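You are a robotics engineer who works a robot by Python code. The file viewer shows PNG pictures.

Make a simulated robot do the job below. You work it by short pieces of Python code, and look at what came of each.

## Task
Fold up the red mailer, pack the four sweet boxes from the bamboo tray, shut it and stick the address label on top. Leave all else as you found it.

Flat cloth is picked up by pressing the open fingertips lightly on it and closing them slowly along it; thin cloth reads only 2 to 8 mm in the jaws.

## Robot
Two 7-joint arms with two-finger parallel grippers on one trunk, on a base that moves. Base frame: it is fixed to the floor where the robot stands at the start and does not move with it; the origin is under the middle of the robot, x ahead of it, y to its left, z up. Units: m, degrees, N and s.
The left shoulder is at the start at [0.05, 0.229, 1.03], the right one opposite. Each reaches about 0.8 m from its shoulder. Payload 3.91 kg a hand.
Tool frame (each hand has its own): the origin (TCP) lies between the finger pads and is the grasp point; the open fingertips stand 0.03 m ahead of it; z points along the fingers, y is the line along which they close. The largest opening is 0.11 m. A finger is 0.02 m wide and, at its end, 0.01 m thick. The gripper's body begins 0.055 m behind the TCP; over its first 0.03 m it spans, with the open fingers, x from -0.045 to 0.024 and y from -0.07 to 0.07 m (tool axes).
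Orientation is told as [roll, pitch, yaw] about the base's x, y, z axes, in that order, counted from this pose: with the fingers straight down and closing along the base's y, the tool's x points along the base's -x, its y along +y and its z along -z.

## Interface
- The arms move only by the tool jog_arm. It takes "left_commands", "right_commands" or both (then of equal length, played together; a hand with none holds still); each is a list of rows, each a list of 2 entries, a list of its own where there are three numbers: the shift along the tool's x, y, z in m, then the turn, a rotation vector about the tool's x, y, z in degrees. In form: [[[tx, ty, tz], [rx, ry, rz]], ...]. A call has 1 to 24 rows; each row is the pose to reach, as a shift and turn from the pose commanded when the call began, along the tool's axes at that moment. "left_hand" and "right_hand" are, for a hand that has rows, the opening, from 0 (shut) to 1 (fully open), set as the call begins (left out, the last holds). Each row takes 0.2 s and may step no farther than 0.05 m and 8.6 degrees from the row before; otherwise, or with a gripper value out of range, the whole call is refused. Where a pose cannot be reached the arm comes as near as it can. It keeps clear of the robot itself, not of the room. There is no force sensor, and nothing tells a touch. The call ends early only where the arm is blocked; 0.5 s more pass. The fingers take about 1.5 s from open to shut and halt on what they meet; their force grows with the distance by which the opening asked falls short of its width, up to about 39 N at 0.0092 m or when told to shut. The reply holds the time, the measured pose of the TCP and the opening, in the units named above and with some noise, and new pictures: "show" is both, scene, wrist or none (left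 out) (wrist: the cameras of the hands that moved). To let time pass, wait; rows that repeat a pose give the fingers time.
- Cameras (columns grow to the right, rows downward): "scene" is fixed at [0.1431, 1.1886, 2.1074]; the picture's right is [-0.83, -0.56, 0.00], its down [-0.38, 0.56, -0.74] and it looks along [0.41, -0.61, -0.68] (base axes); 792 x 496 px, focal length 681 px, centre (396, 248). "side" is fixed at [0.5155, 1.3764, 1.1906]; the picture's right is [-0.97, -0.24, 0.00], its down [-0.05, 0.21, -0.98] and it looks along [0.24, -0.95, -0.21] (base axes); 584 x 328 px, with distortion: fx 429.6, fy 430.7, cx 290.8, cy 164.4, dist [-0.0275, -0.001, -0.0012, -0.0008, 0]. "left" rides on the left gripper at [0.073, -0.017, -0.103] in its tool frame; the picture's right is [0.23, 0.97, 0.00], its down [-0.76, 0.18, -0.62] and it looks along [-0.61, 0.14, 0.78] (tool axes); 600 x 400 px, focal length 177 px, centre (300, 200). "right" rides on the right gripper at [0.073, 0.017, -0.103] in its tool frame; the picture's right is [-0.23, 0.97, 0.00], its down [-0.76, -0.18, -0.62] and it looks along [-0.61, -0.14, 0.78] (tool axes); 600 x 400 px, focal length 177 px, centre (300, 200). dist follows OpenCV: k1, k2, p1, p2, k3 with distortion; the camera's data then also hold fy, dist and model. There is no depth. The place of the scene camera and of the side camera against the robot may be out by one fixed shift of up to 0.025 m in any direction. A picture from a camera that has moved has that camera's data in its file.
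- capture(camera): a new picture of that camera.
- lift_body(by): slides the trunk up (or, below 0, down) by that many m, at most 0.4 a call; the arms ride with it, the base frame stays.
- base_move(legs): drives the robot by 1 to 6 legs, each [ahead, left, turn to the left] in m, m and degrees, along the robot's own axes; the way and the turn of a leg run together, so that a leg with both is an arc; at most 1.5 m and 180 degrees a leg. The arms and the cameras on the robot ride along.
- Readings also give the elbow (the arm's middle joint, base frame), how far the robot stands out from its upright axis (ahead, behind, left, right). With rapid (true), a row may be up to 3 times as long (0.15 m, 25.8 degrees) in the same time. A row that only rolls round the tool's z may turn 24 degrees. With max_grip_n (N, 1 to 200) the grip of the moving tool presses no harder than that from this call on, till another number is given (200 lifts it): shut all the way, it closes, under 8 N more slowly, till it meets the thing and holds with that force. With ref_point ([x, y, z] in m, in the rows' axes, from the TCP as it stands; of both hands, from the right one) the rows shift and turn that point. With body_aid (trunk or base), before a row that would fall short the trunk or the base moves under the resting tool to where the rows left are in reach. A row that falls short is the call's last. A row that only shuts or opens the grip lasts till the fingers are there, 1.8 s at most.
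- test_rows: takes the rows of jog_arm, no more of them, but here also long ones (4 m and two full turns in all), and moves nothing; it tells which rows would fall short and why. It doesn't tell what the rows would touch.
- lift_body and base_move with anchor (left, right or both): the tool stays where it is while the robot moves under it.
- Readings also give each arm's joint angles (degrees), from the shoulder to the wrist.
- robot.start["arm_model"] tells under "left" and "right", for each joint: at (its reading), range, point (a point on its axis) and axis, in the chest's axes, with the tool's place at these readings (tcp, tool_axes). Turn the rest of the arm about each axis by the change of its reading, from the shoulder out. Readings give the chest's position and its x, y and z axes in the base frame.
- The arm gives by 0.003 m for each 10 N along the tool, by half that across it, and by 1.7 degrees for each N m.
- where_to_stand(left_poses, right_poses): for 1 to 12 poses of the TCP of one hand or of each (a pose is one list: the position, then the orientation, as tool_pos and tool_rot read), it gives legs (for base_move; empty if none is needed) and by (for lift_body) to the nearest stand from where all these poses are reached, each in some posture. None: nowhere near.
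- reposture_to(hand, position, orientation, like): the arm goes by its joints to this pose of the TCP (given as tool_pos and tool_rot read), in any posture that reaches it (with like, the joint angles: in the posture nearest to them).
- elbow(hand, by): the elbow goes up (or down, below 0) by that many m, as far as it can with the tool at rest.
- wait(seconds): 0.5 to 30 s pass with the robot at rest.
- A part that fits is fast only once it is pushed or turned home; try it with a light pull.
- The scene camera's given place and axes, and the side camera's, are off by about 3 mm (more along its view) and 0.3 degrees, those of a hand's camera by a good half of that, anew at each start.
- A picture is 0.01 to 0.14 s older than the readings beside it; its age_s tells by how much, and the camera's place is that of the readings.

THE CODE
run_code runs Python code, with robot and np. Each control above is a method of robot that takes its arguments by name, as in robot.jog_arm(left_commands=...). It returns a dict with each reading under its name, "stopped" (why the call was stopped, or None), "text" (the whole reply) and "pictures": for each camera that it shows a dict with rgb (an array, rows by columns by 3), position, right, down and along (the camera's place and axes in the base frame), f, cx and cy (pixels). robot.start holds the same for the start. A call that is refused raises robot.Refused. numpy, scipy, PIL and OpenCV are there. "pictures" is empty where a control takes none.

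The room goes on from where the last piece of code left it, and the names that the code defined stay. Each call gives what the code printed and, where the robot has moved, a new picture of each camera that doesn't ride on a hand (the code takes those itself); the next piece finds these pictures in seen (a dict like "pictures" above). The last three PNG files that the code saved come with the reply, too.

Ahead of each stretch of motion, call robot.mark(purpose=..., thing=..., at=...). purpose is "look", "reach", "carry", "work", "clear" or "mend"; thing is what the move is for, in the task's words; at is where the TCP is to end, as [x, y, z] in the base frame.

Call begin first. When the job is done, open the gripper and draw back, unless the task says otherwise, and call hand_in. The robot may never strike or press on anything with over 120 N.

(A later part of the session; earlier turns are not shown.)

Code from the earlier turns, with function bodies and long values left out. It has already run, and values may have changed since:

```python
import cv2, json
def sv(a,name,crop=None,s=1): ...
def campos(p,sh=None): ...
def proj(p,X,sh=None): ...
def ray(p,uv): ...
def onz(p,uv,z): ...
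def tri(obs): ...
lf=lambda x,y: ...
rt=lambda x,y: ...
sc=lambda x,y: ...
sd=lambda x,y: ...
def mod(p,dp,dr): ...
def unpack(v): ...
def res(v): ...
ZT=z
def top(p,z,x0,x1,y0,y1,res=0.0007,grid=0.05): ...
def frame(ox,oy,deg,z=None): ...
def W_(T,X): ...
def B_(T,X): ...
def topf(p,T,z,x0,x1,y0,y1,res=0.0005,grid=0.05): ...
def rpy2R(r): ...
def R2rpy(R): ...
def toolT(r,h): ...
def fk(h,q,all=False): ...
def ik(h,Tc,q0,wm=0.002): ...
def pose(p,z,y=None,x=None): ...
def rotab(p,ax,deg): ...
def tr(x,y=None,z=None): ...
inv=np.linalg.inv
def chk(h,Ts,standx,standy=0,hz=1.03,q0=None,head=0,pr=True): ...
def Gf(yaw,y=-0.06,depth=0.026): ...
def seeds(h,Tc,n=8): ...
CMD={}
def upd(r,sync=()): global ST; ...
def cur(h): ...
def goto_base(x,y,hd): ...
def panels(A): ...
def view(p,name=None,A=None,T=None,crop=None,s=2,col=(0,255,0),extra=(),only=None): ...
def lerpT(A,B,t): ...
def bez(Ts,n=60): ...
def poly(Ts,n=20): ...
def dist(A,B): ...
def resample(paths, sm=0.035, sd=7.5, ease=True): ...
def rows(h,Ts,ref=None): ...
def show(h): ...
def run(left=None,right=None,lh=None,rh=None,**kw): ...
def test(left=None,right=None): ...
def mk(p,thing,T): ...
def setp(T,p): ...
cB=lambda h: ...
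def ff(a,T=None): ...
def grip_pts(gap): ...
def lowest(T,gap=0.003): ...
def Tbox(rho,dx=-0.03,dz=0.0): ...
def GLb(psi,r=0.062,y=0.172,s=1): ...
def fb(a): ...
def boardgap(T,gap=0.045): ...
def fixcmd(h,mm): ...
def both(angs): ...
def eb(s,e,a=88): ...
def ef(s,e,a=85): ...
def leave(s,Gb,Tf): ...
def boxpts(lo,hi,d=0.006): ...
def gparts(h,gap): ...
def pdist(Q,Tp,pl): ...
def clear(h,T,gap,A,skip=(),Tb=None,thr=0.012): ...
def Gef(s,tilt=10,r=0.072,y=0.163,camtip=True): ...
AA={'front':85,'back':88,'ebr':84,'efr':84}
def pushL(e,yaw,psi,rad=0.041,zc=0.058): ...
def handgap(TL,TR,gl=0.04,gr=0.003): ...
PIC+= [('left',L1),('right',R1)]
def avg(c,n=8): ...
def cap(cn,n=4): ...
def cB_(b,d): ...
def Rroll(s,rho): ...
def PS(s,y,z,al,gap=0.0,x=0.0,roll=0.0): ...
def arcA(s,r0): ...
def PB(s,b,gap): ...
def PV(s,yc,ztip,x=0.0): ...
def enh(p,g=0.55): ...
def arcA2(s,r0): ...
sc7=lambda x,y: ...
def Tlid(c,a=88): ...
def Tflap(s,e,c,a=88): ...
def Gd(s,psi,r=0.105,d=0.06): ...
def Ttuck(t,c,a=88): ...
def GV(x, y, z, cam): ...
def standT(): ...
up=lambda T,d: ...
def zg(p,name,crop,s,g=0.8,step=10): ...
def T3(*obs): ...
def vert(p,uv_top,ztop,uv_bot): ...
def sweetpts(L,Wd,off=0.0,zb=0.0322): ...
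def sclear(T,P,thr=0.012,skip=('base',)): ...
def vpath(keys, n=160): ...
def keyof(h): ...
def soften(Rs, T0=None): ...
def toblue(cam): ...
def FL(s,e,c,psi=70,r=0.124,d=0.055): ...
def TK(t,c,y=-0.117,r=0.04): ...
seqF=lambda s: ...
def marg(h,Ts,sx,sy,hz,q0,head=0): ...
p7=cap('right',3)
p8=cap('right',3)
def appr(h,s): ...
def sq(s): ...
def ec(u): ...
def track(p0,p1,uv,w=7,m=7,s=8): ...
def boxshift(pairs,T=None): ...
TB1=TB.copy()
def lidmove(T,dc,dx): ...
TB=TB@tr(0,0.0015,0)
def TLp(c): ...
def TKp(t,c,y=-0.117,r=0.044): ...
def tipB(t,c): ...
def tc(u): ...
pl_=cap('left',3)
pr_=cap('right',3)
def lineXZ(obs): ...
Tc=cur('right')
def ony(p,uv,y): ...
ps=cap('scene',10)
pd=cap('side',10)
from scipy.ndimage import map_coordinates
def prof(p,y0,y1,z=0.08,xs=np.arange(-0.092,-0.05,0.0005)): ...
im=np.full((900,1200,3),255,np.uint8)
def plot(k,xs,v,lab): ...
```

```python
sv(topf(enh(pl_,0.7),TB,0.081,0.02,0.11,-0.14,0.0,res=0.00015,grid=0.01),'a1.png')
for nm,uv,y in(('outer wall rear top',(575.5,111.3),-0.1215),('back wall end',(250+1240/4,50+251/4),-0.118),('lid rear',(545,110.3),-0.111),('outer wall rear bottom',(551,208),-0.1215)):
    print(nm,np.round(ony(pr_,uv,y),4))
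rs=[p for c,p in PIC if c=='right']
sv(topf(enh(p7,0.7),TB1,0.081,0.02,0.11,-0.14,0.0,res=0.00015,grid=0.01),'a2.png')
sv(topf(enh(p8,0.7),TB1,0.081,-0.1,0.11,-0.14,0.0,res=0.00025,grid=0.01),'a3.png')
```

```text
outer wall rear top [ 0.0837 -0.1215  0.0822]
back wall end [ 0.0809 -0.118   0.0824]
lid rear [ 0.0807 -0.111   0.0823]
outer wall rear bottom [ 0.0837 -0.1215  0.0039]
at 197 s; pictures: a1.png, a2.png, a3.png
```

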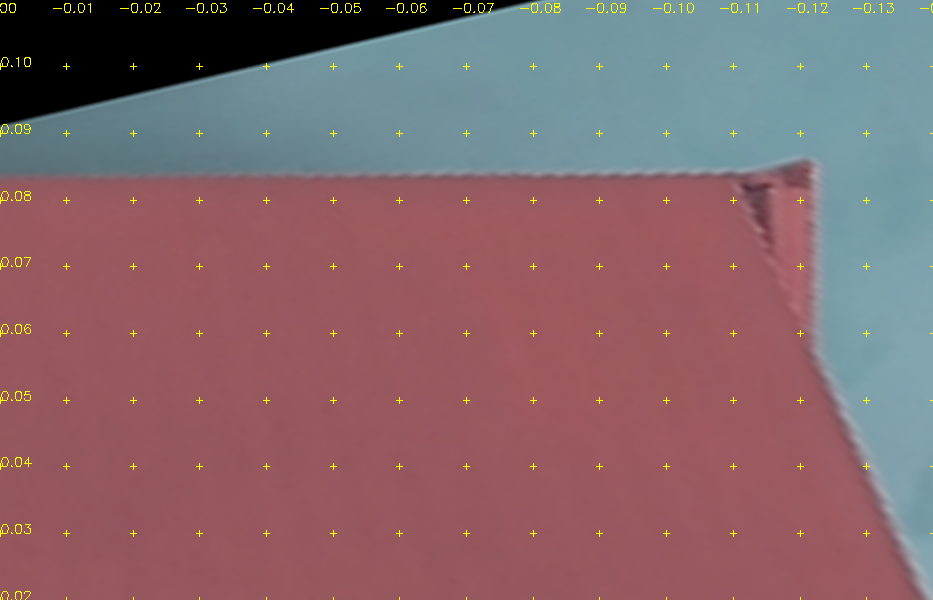

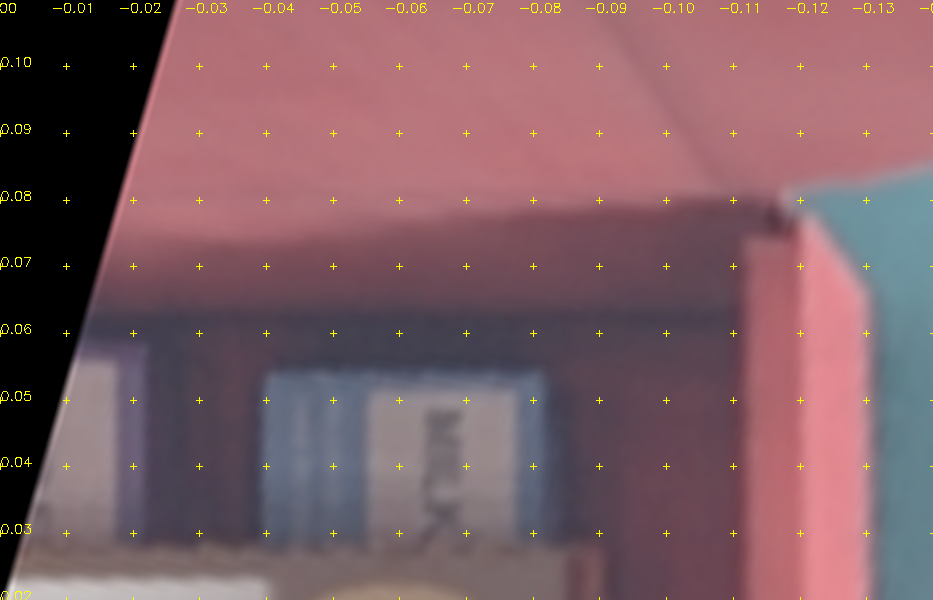

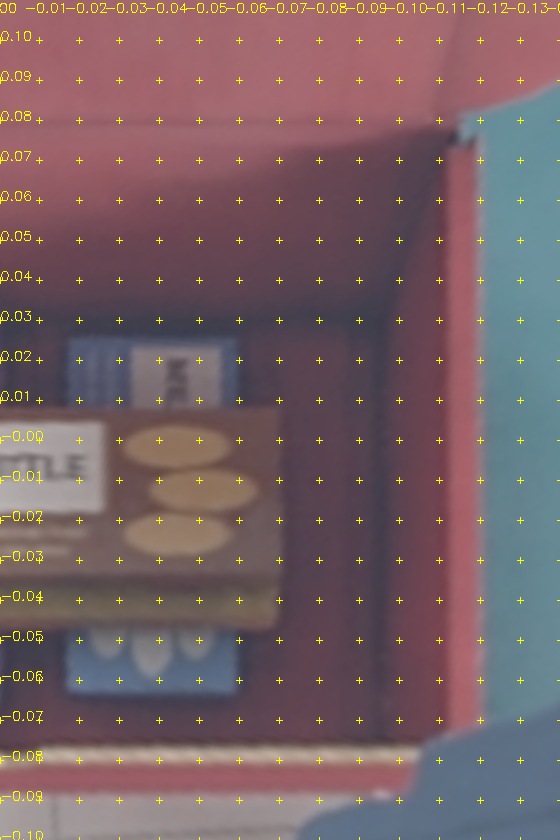

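```python
LP=TB@GV(0.0495,0.025,0.1325,0)
La,=resample([bez([CMD['left'],setp(LP,W_(TB,[0.035,0.025,0.19])),up(LP,0.008)],40)],0.03,8,ease=False); La+=[up(LP,0.002),LP]
HG=np.array([0.0805,0,0.080])
t=test(left=La+[lidmove(LP,1.5,0.008)]); assert 'every row' in t['text']
for T in La: print(np.round((inv(TB)@T)[:3,3],3),clear('left',T,0.033,AA,thr=0.01))
mk('reach','lid of the red mailer',LP)
r=run(left=La); show('right')
```

```text
every row is in reach
[-0.003  0.022  0.197] []
[0.02  0.024 0.184] []
[0.038 0.025 0.164] []
[0.049 0.025 0.141] ['f+-lid 3', 'f--lid 3']
[0.049 0.025 0.135] ['f+-lid -1', 'f--lid -1']
[0.049 0.025 0.133] ['f+-lid -1', 'f--lid -1']
left B [0.0494 0.0296 0.1359] z [ 0. -0. -1.] x [1. 0. 0.] gap 0.0332 dev(B)mm [-0.1  4.6  3.4] [-0.2  0.2 -0.1] q [97.4, -1.0, -112.5, 41.3, -67.9, 80.8, 37.9] elb [-0.2   0.2   0.36]
right B [-0.0627 -0.117   0.117 ] z [-0.  1.  0.] x [ 0.37 -0.    0.93] gap 0.0017 dev(B)mm [-2.2  1.5 -1.1] [0.2 0.2 0.5] q [47.4, 45.9, -64.7, 81.1, -19.7, 58.1, -82.0] elb [-0.32 -0.45  0.19]
at 199 s; pictures: scene, side
```

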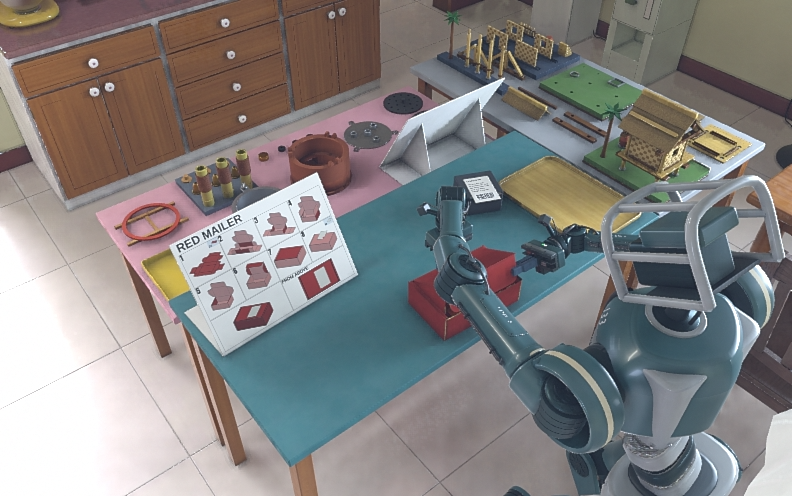

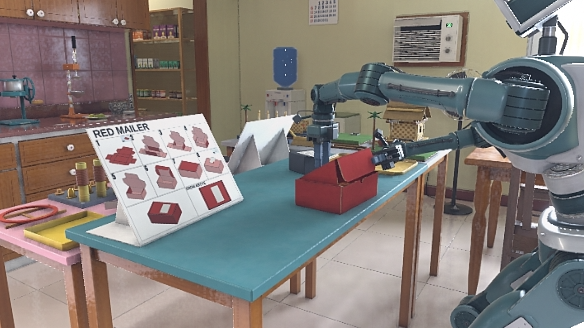

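```python
pr2=cap('right',3); pl2_=cap('left',3)
sv(enh(pr2,0.6),'a3.png',crop=(250,50,600,260),s=4); sv(enh(pl2_,0.6),'a1.png',s=2)
```

```text
at 199 s; pictures: a3.png, a1.png
```

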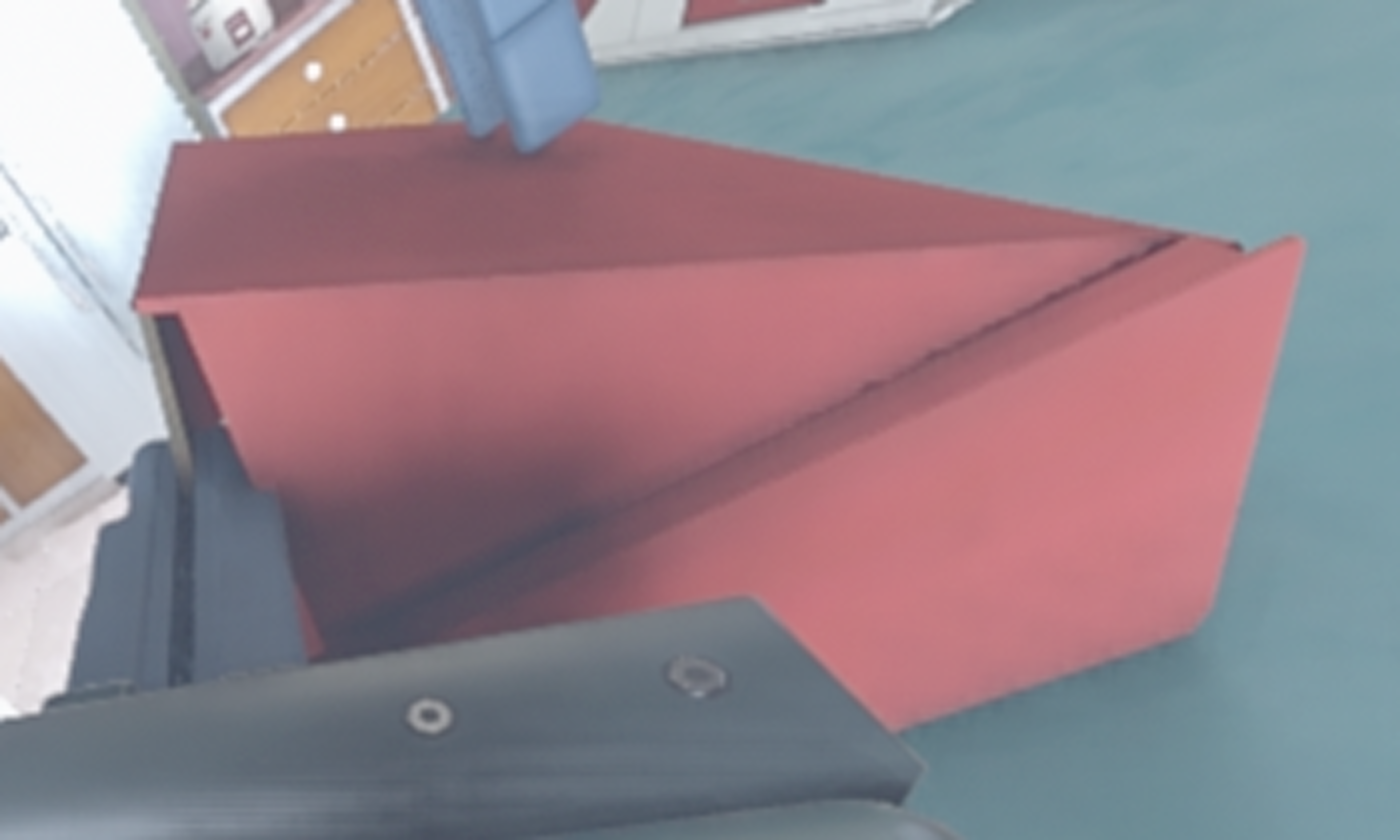

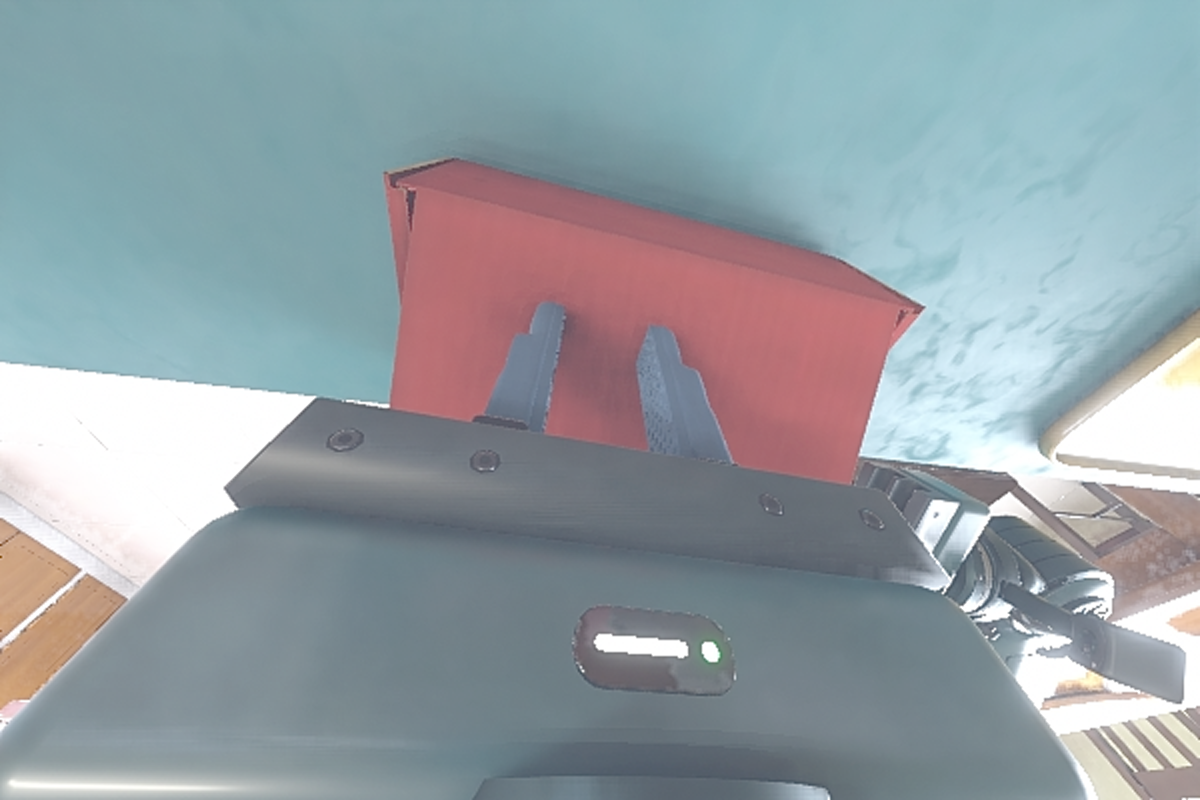

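```python
Lq=up(CMD['left'],-0.0015); Rq=CMD['right']
us=[0,0.3,0.7,1]
Ls=[lidmove(Lq,1.5*u,0.008*u) for u in us]; Rs=[lidmove(Rq,1.5*u,0.008*u) for u in us]
mk('work','lid of the red mailer',Rs[-1])
r=run(left=Ls,right=Rs)
pr3=cap('right',3); pl3=cap('left',3); ps=cap('scene',10); pd=cap('side',10)
sv(enh(pr3,0.6),'a3.png',crop=(250,50,600,260),s=4)
a=topf(enh(pl2_,0.7),TB,0.081,0.05,0.11,-0.14,0.14,res=0.00022,grid=0.01); b=topf(enh(pl3,0.7),TB,0.081,0.05,0.11,-0.14,0.14,res=0.00022,grid=0.01); sv(np.vstack([a,b]),'a2.png')
im=np.full((900,1200,3),255,np.uint8)
plot(0,*prof(ps,-0.08,-0.03),'scene y -80..-30'); plot(1,*prof(ps,0.095,0.11),'scene y 95..110'); plot(2,*prof(pd,-0.07,-0.02),'side y -70..-20'); plot(3,*prof(pd,0.02,0.07),'side y 20..70'); plot(4,*prof(ps,0.02,0.07),'scene y 20..70'); plot(5,*prof(pd,0.09,0.11),'side y 90..110')
sv(im,'a1.png')
```

```text
left B [0.0559 0.0272 0.1341] z [ 0.03  0.   -1.  ] x [1.   0.   0.03] gap 0.0332 dev(B)mm [-0.3  2.2  4. ] [ 0.1  0.1 -0.1] q [96.8, -2.0, -112.8, 39.4, -68.6, 79.9, 37.2] elb [-0.2   0.19  0.36]
right B [-0.0555 -0.1173  0.1139] z [-0.01  1.    0.  ] x [0.34 0.   0.94] gap 0.0017 dev(B)mm [-2.   1.2 -0.5] [ 0.4 -0.1  0.1] q [47.9, 44.6, -64.4, 78.6, -20.4, 59.8, -83.6] elb [-0.31 -0.45  0.18]
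at 200 s; pictures: scene, side, a3.png, a2.png, a1.png
```

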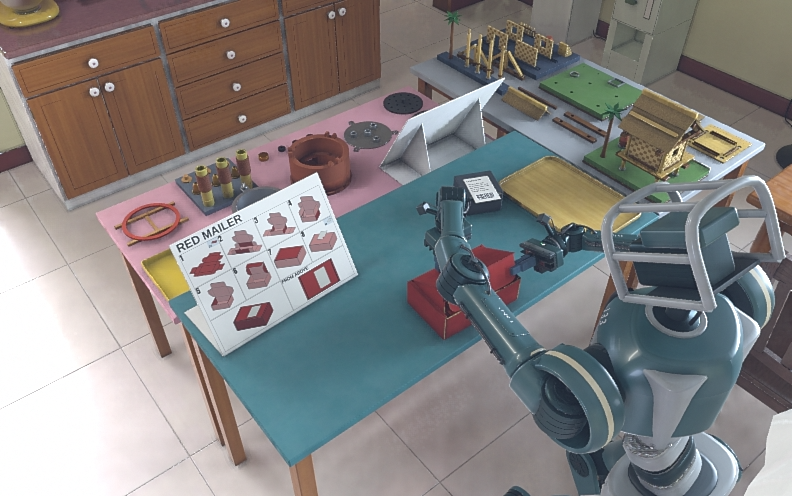

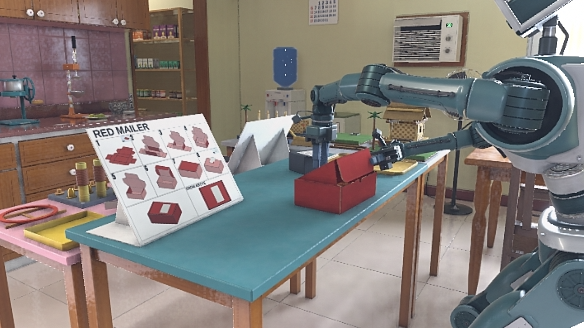

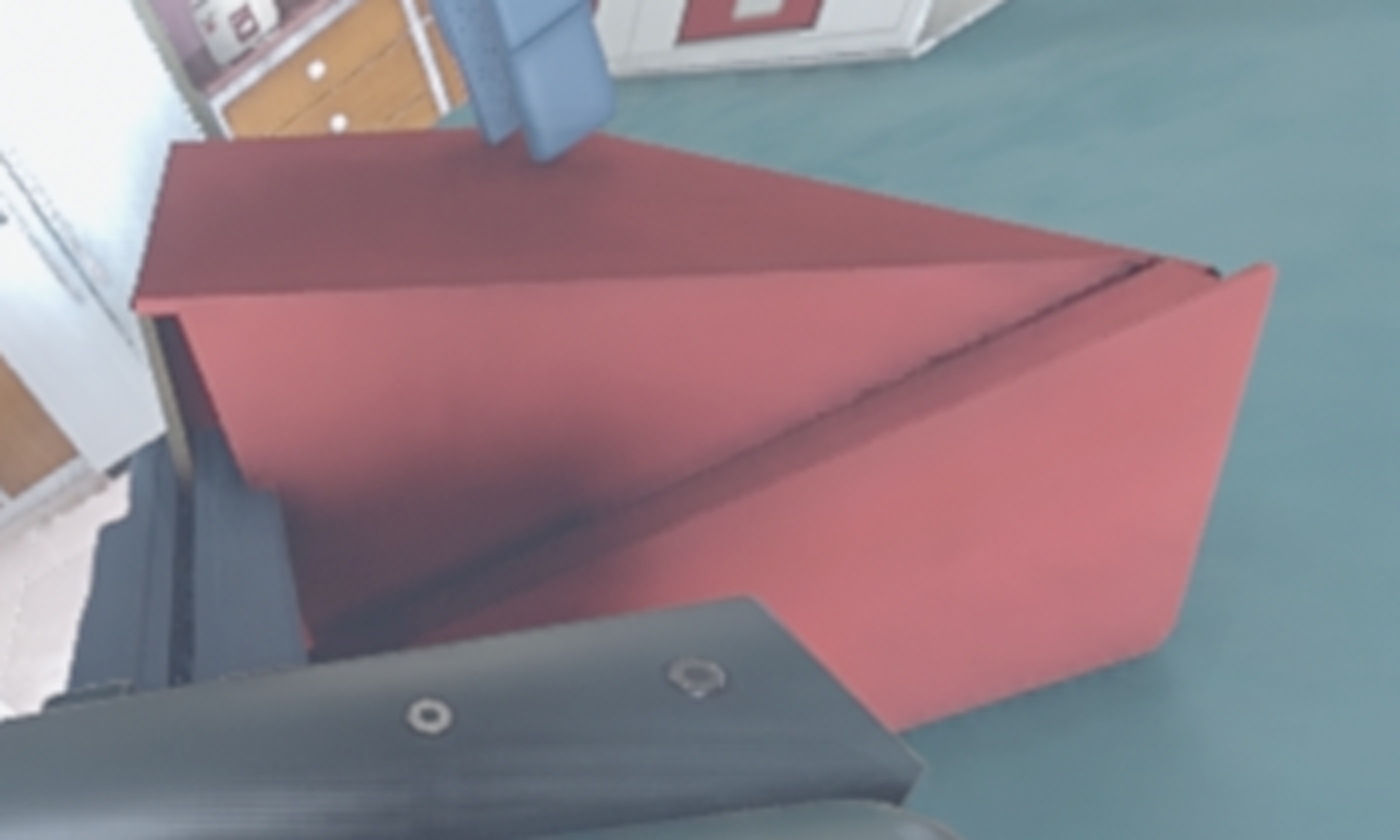

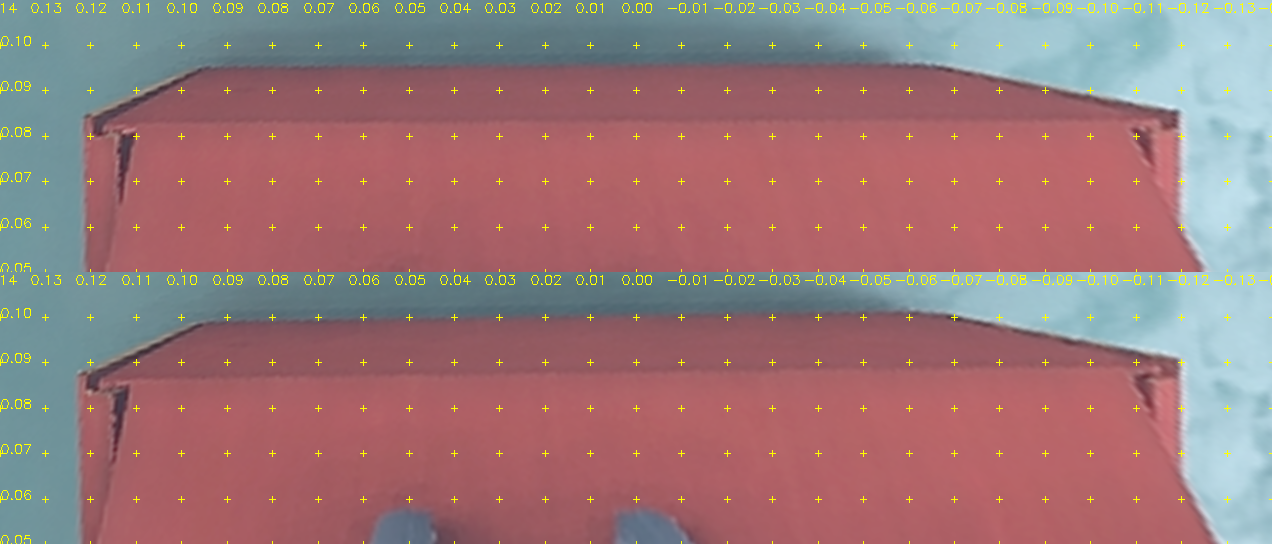

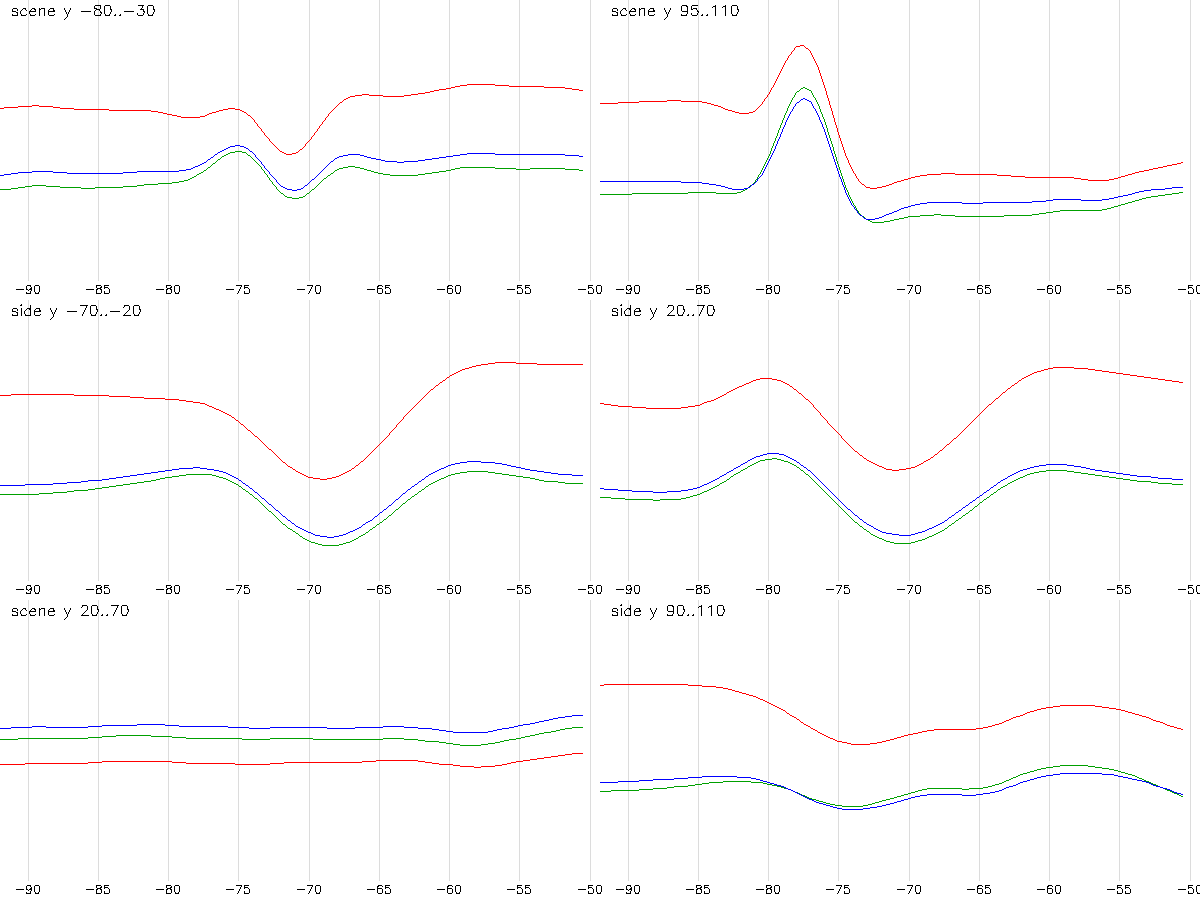

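```python
def tuckroll(T,d): return T@rotab([0.0415,0,0],[0,0,-1],d)
Rs=[tuckroll(CMD['right'],1.5),tuckroll(CMD['right'],3.0)]
print(np.round((inv(TB)@Rs[-1])[:3,3],4))
mk('work','tuck flap of the red mailer',Rs[-1])
r=run(right=Rs); show('left')
pr4=cap('right',3); ps=cap('scene',10); pd=cap('side',10)
sv(enh(pr4,0.6),'a3.png',crop=(250,50,600,260),s=4); sv(enh(pd,0.7),'a2.png',crop=(288,138,388,220),s=12)
im=np.full((600,1200,3),255,np.uint8)
plot(0,*prof(ps,-0.08,-0.03),'scene y -80..-30'); plot(1,*prof(ps,0.095,0.11),'scene y 95..110'); plot(2,*prof(pd,-0.07,-0.02),'side y -70..-20'); plot(3,*prof(pd,0.02,0.07),'side y 20..70')
sv(im,'a1.png')
```

```text
[-0.0514 -0.1185  0.1137]
right B [-0.0539 -0.1186  0.1133] z [-0.01  1.    0.  ] x [0.3  0.   0.95] gap 0.0017 dev(B)mm [-2.5 -0.1 -0.4] [ 0.4 -0.1  0.8] q [48.8, 44.7, -65.6, 78.4, -19.5, 59.6, -86.3] elb [-0.31 -0.45  0.19]
left B [0.0565 0.0271 0.1338] z [ 0.03  0.   -1.  ] x [1.   0.   0.03] gap 0.0332 dev(B)mm [0.3 2.1 3.7] [ 0.1  0.1 -0.1] q [97.0, -2.1, -112.8, 39.2, -68.6, 80.1, 37.1] elb [-0.2   0.19  0.36]
at 201 s; pictures: scene, side, a3.png, a2.png, a1.png
```

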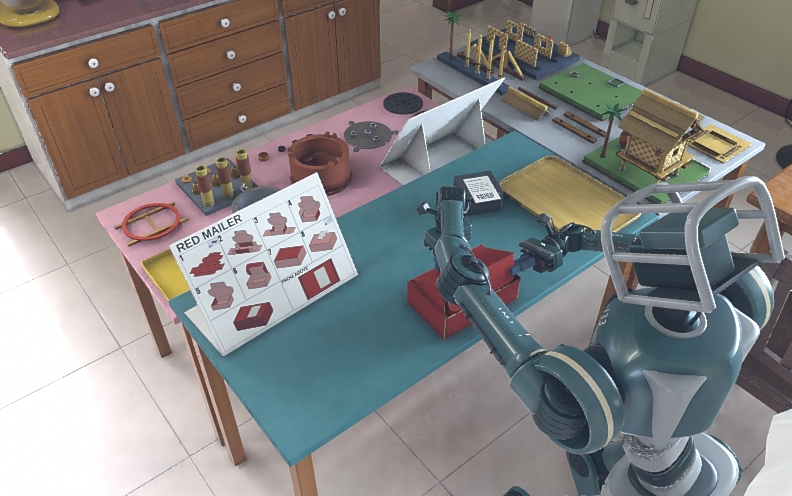

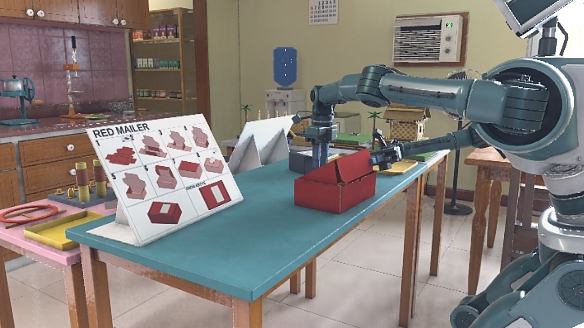

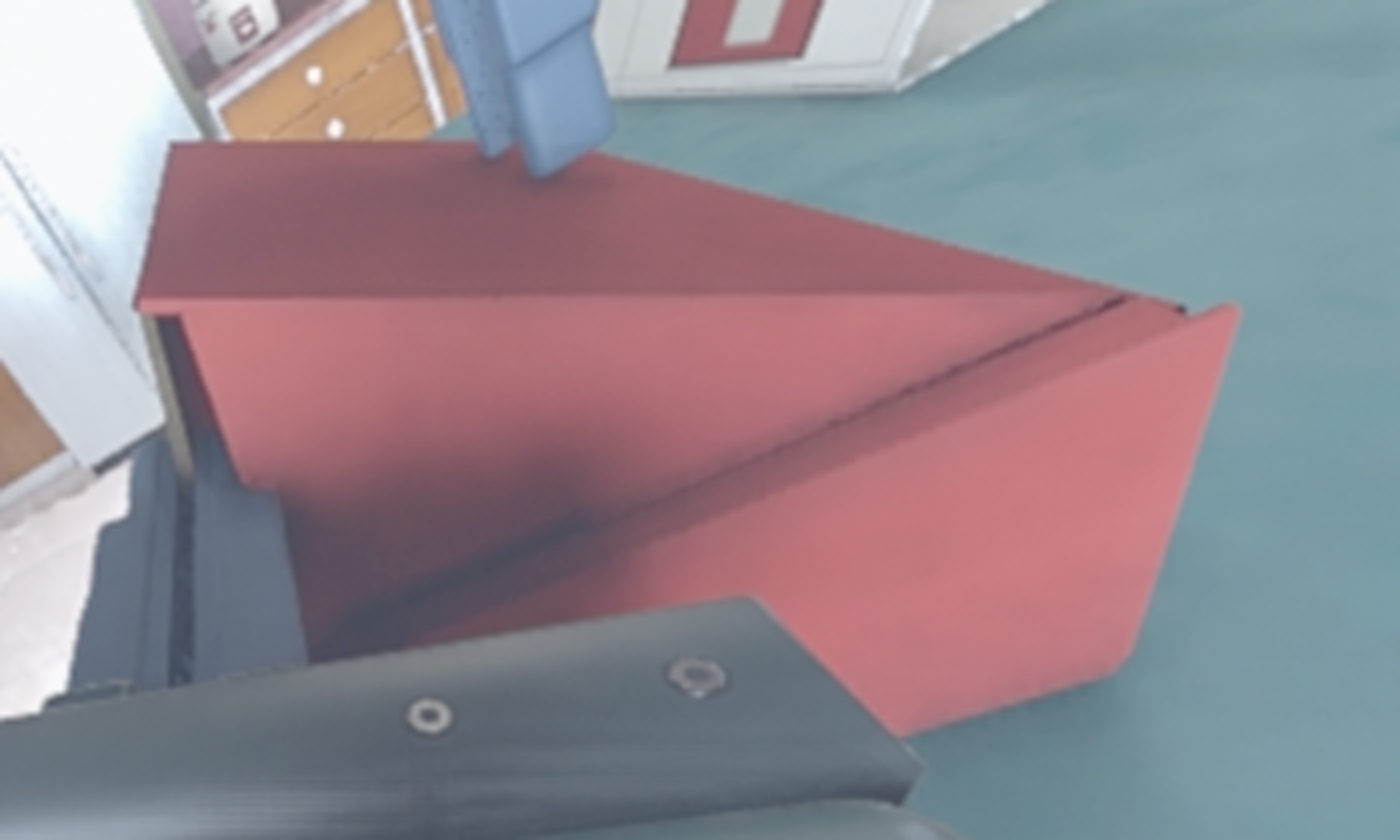

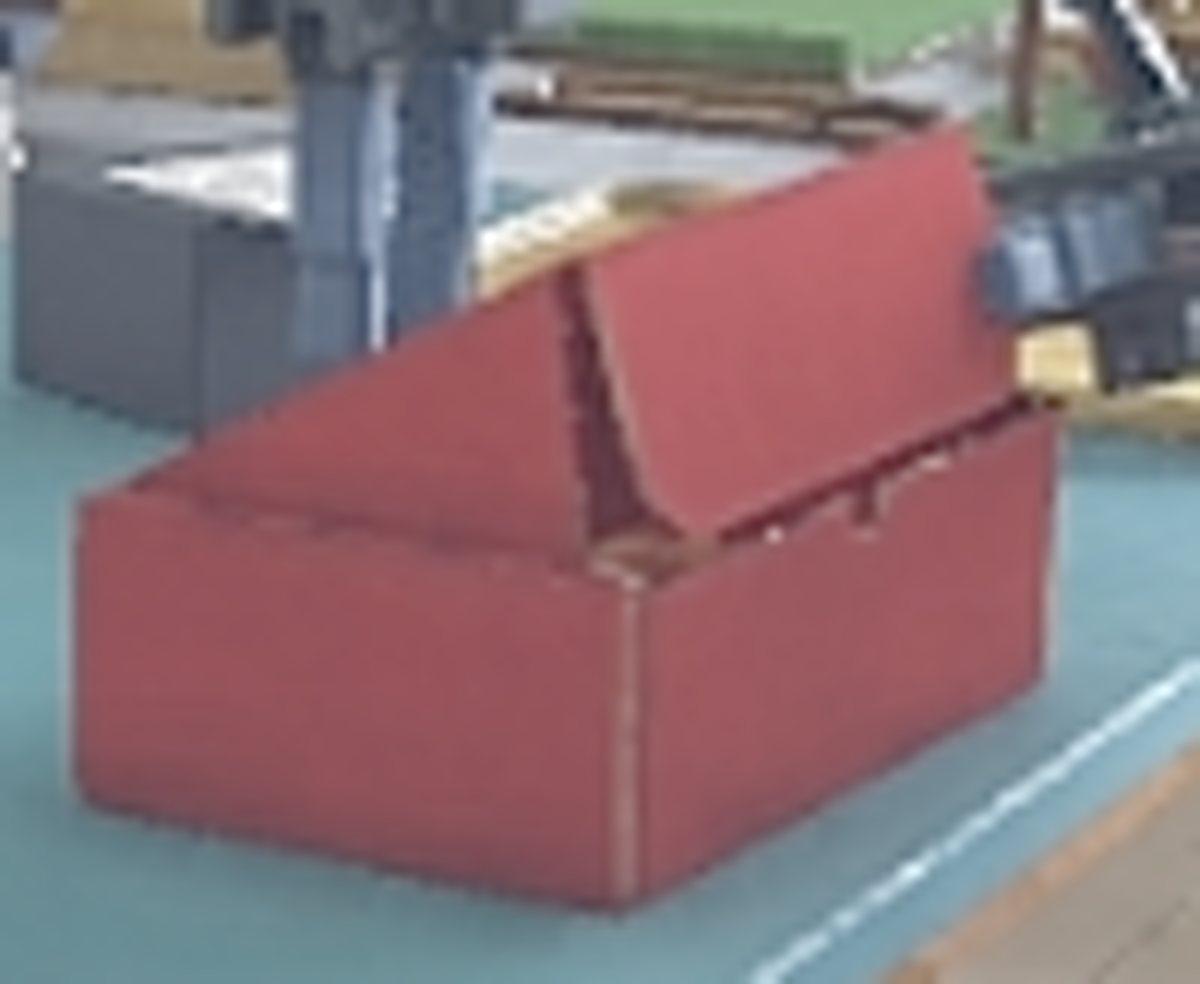

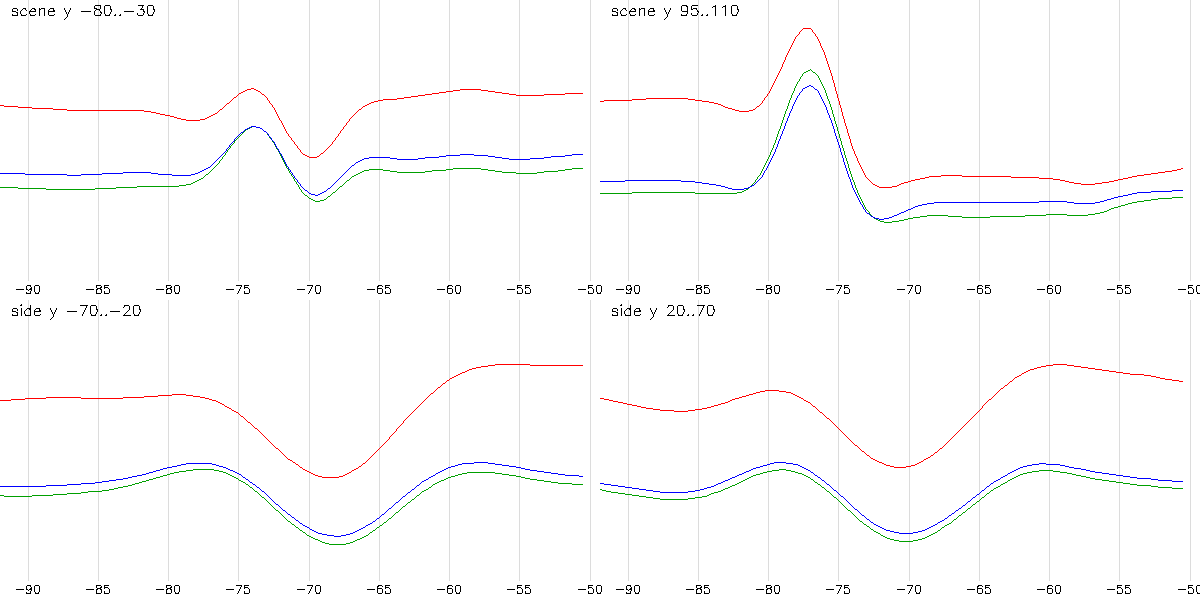

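```python
HG=np.array([0.0855,0,0.080])
Lq,Rq=CMD['left'],CMD['right']
us=[0.35,0.7,1]
Ls=[lidmove(Lq,3.5*u,0) for u in us]; Rs=[lidmove(Rq,3.5*u,0) for u in us]
mk('work','lid of the red mailer',Rs[-1])
r=run(left=Ls,right=Rs)
pr5=cap('right',3); ps=cap('scene',6); pd=cap('side',6)
sv(enh(pr5,0.6),'a3.png',crop=(250,50,600,260),s=4); sv(enh(pd,0.7),'a2.png',crop=(288,138,388,220),s=12); sv(enh(ps,0.7),'a1.png',s=8,crop=(400,235,540,345))
```

```text
left B [0.0534 0.0277 0.1305] z [ 0.09 -0.   -1.  ] x [1.   0.   0.09] gap 0.0332 dev(B)mm [0.2 2.7 2.3] [-0.1  0.3 -0.3] q [98.8, 1.3, -113.8, 48.2, -71.0, 74.9, 42.5] elb [-0.2   0.21  0.37]
right B [-0.0551 -0.1175  0.1062] z [-0.01  1.    0.  ] x [0.24 0.   0.97] gap 0.0017 dev(B)mm [-1.9  1.   0.9] [ 0.4 -0.   0.6] q [47.4, 44.2, -64.7, 77.7, -20.2, 60.1, -90.6] elb [-0.31 -0.44  0.18]
at 202 s; pictures: scene, side, a3.png, a2.png, a1.png
```

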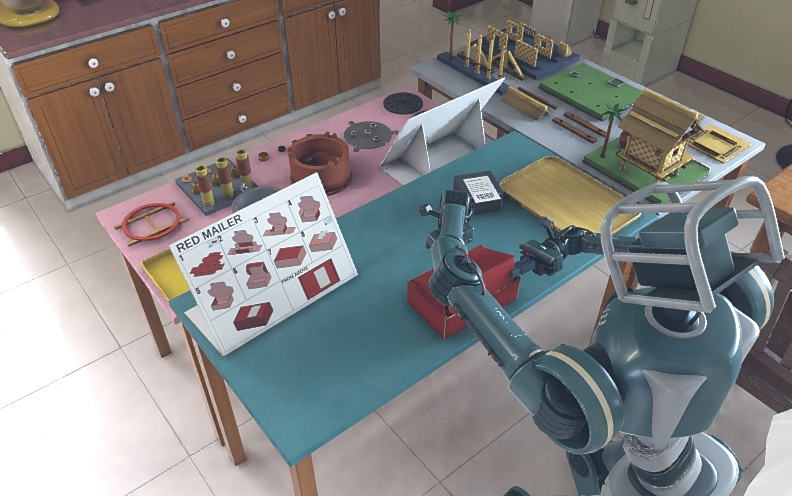

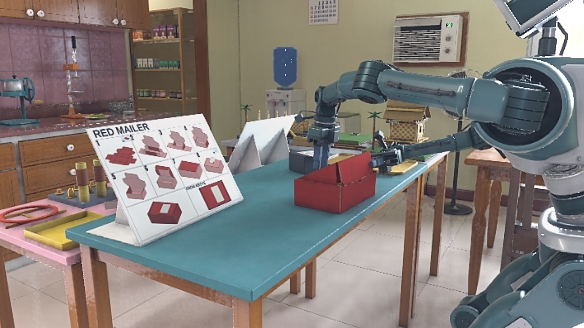

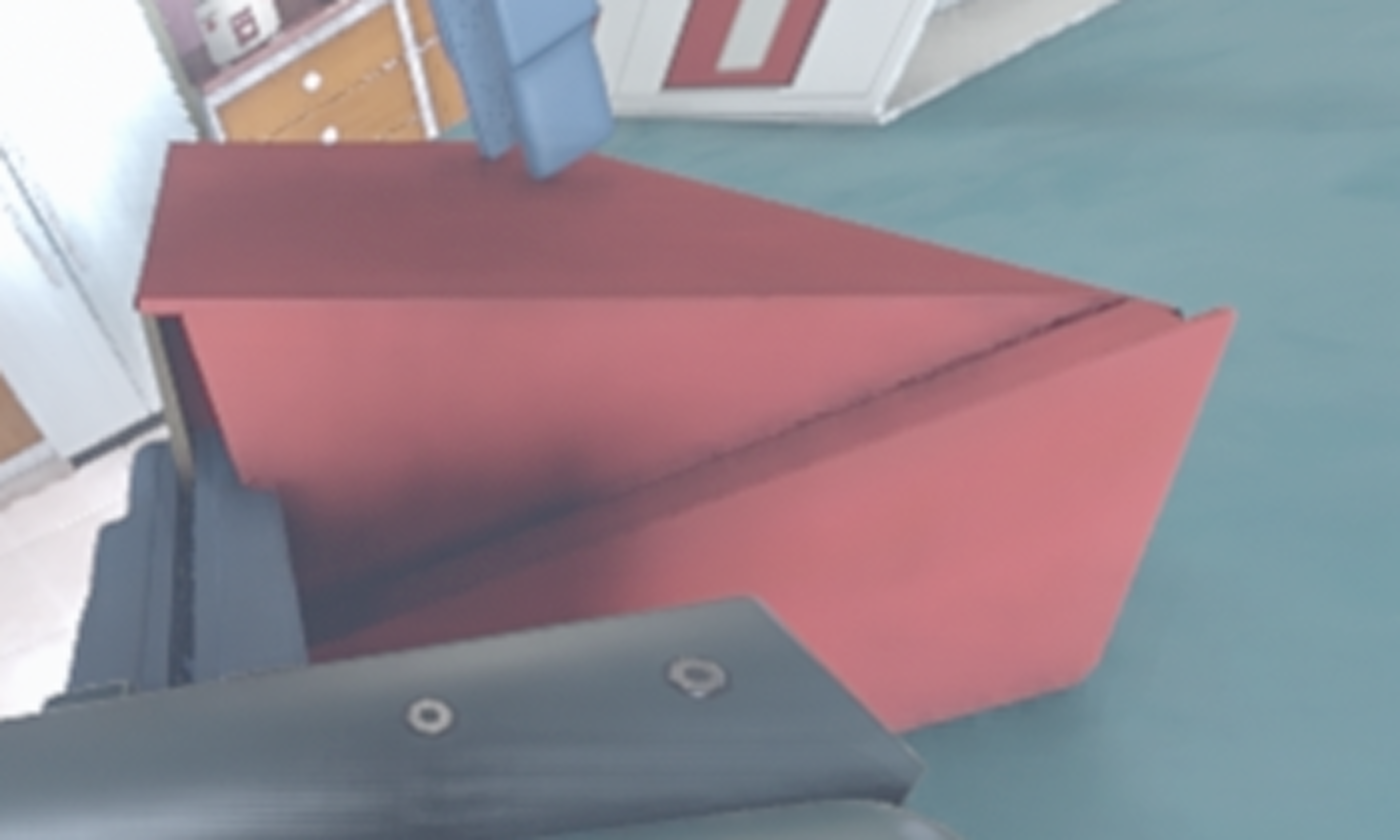

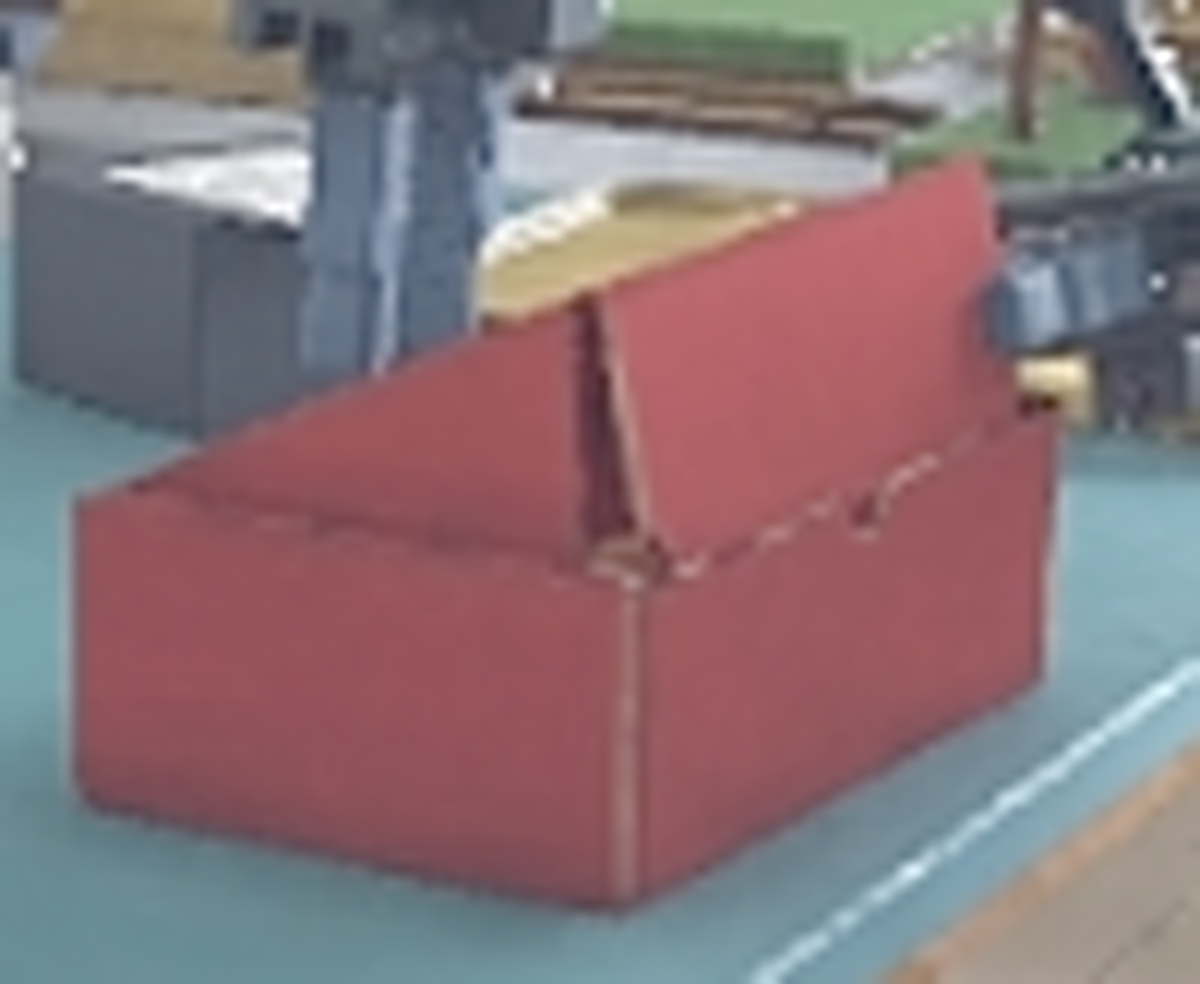

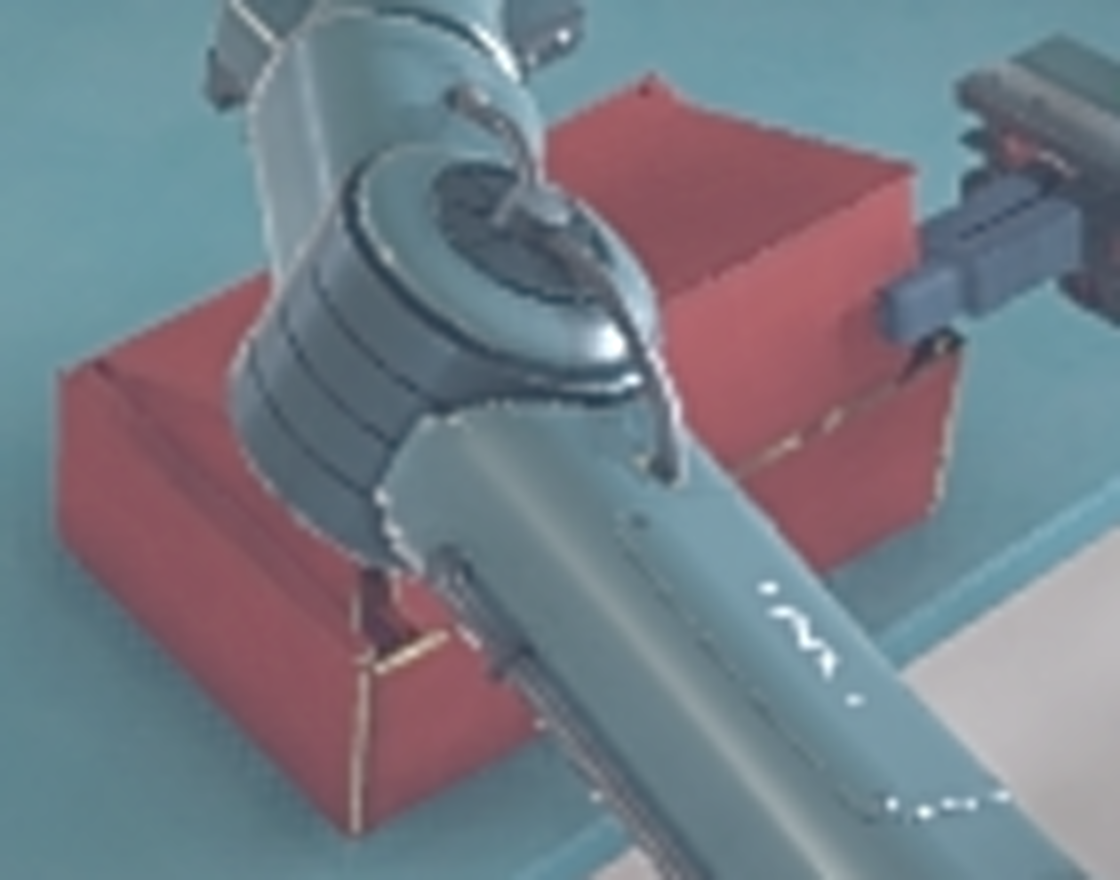

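```python
Lq,Rq=CMD['left'],CMD['right']
us=[0.4,0.8,1]
Ls=[up(lidmove(Lq,3.5*u,0),-0.0008*u) for u in us]; Rs=[tuckroll(lidmove(Rq,3.5*u,0),-2.5*u*u) for u in us]
r=run(left=Ls,right=Rs)
pr5=cap('right',3); ps=cap('scene',6); pd=cap('side',6)
sv(enh(pr5,0.6),'a3.png',crop=(250,50,600,260),s=4); sv(enh(pd,0.7),'a2.png',crop=(288,138,388,220),s=12)
```

```text
left B [0.0504 0.0266 0.1294] z [ 0.15  0.   -0.99] x [0.99 0.   0.15] gap 0.0332 dev(B)mm [0.1 1.6 4. ] [ 0.   0.4 -0.1] q [100.3, 3.6, -115.0, 54.9, -73.7, 70.6, 47.0] elb [-0.2   0.22  0.38]
right B [-0.0571 -0.1187  0.0983] z [-0.01  1.    0.  ] x [0.21 0.   0.98] gap 0.0017 dev(B)mm [-0.8 -0.2  1.2] [ 0.5 -0.   0.1] q [46.4, 43.8, -64.4, 77.1, -20.6, 60.4, -92.8] elb [-0.32 -0.44  0.17]
at 203 s; pictures: scene, side, a3.png, a2.png
```

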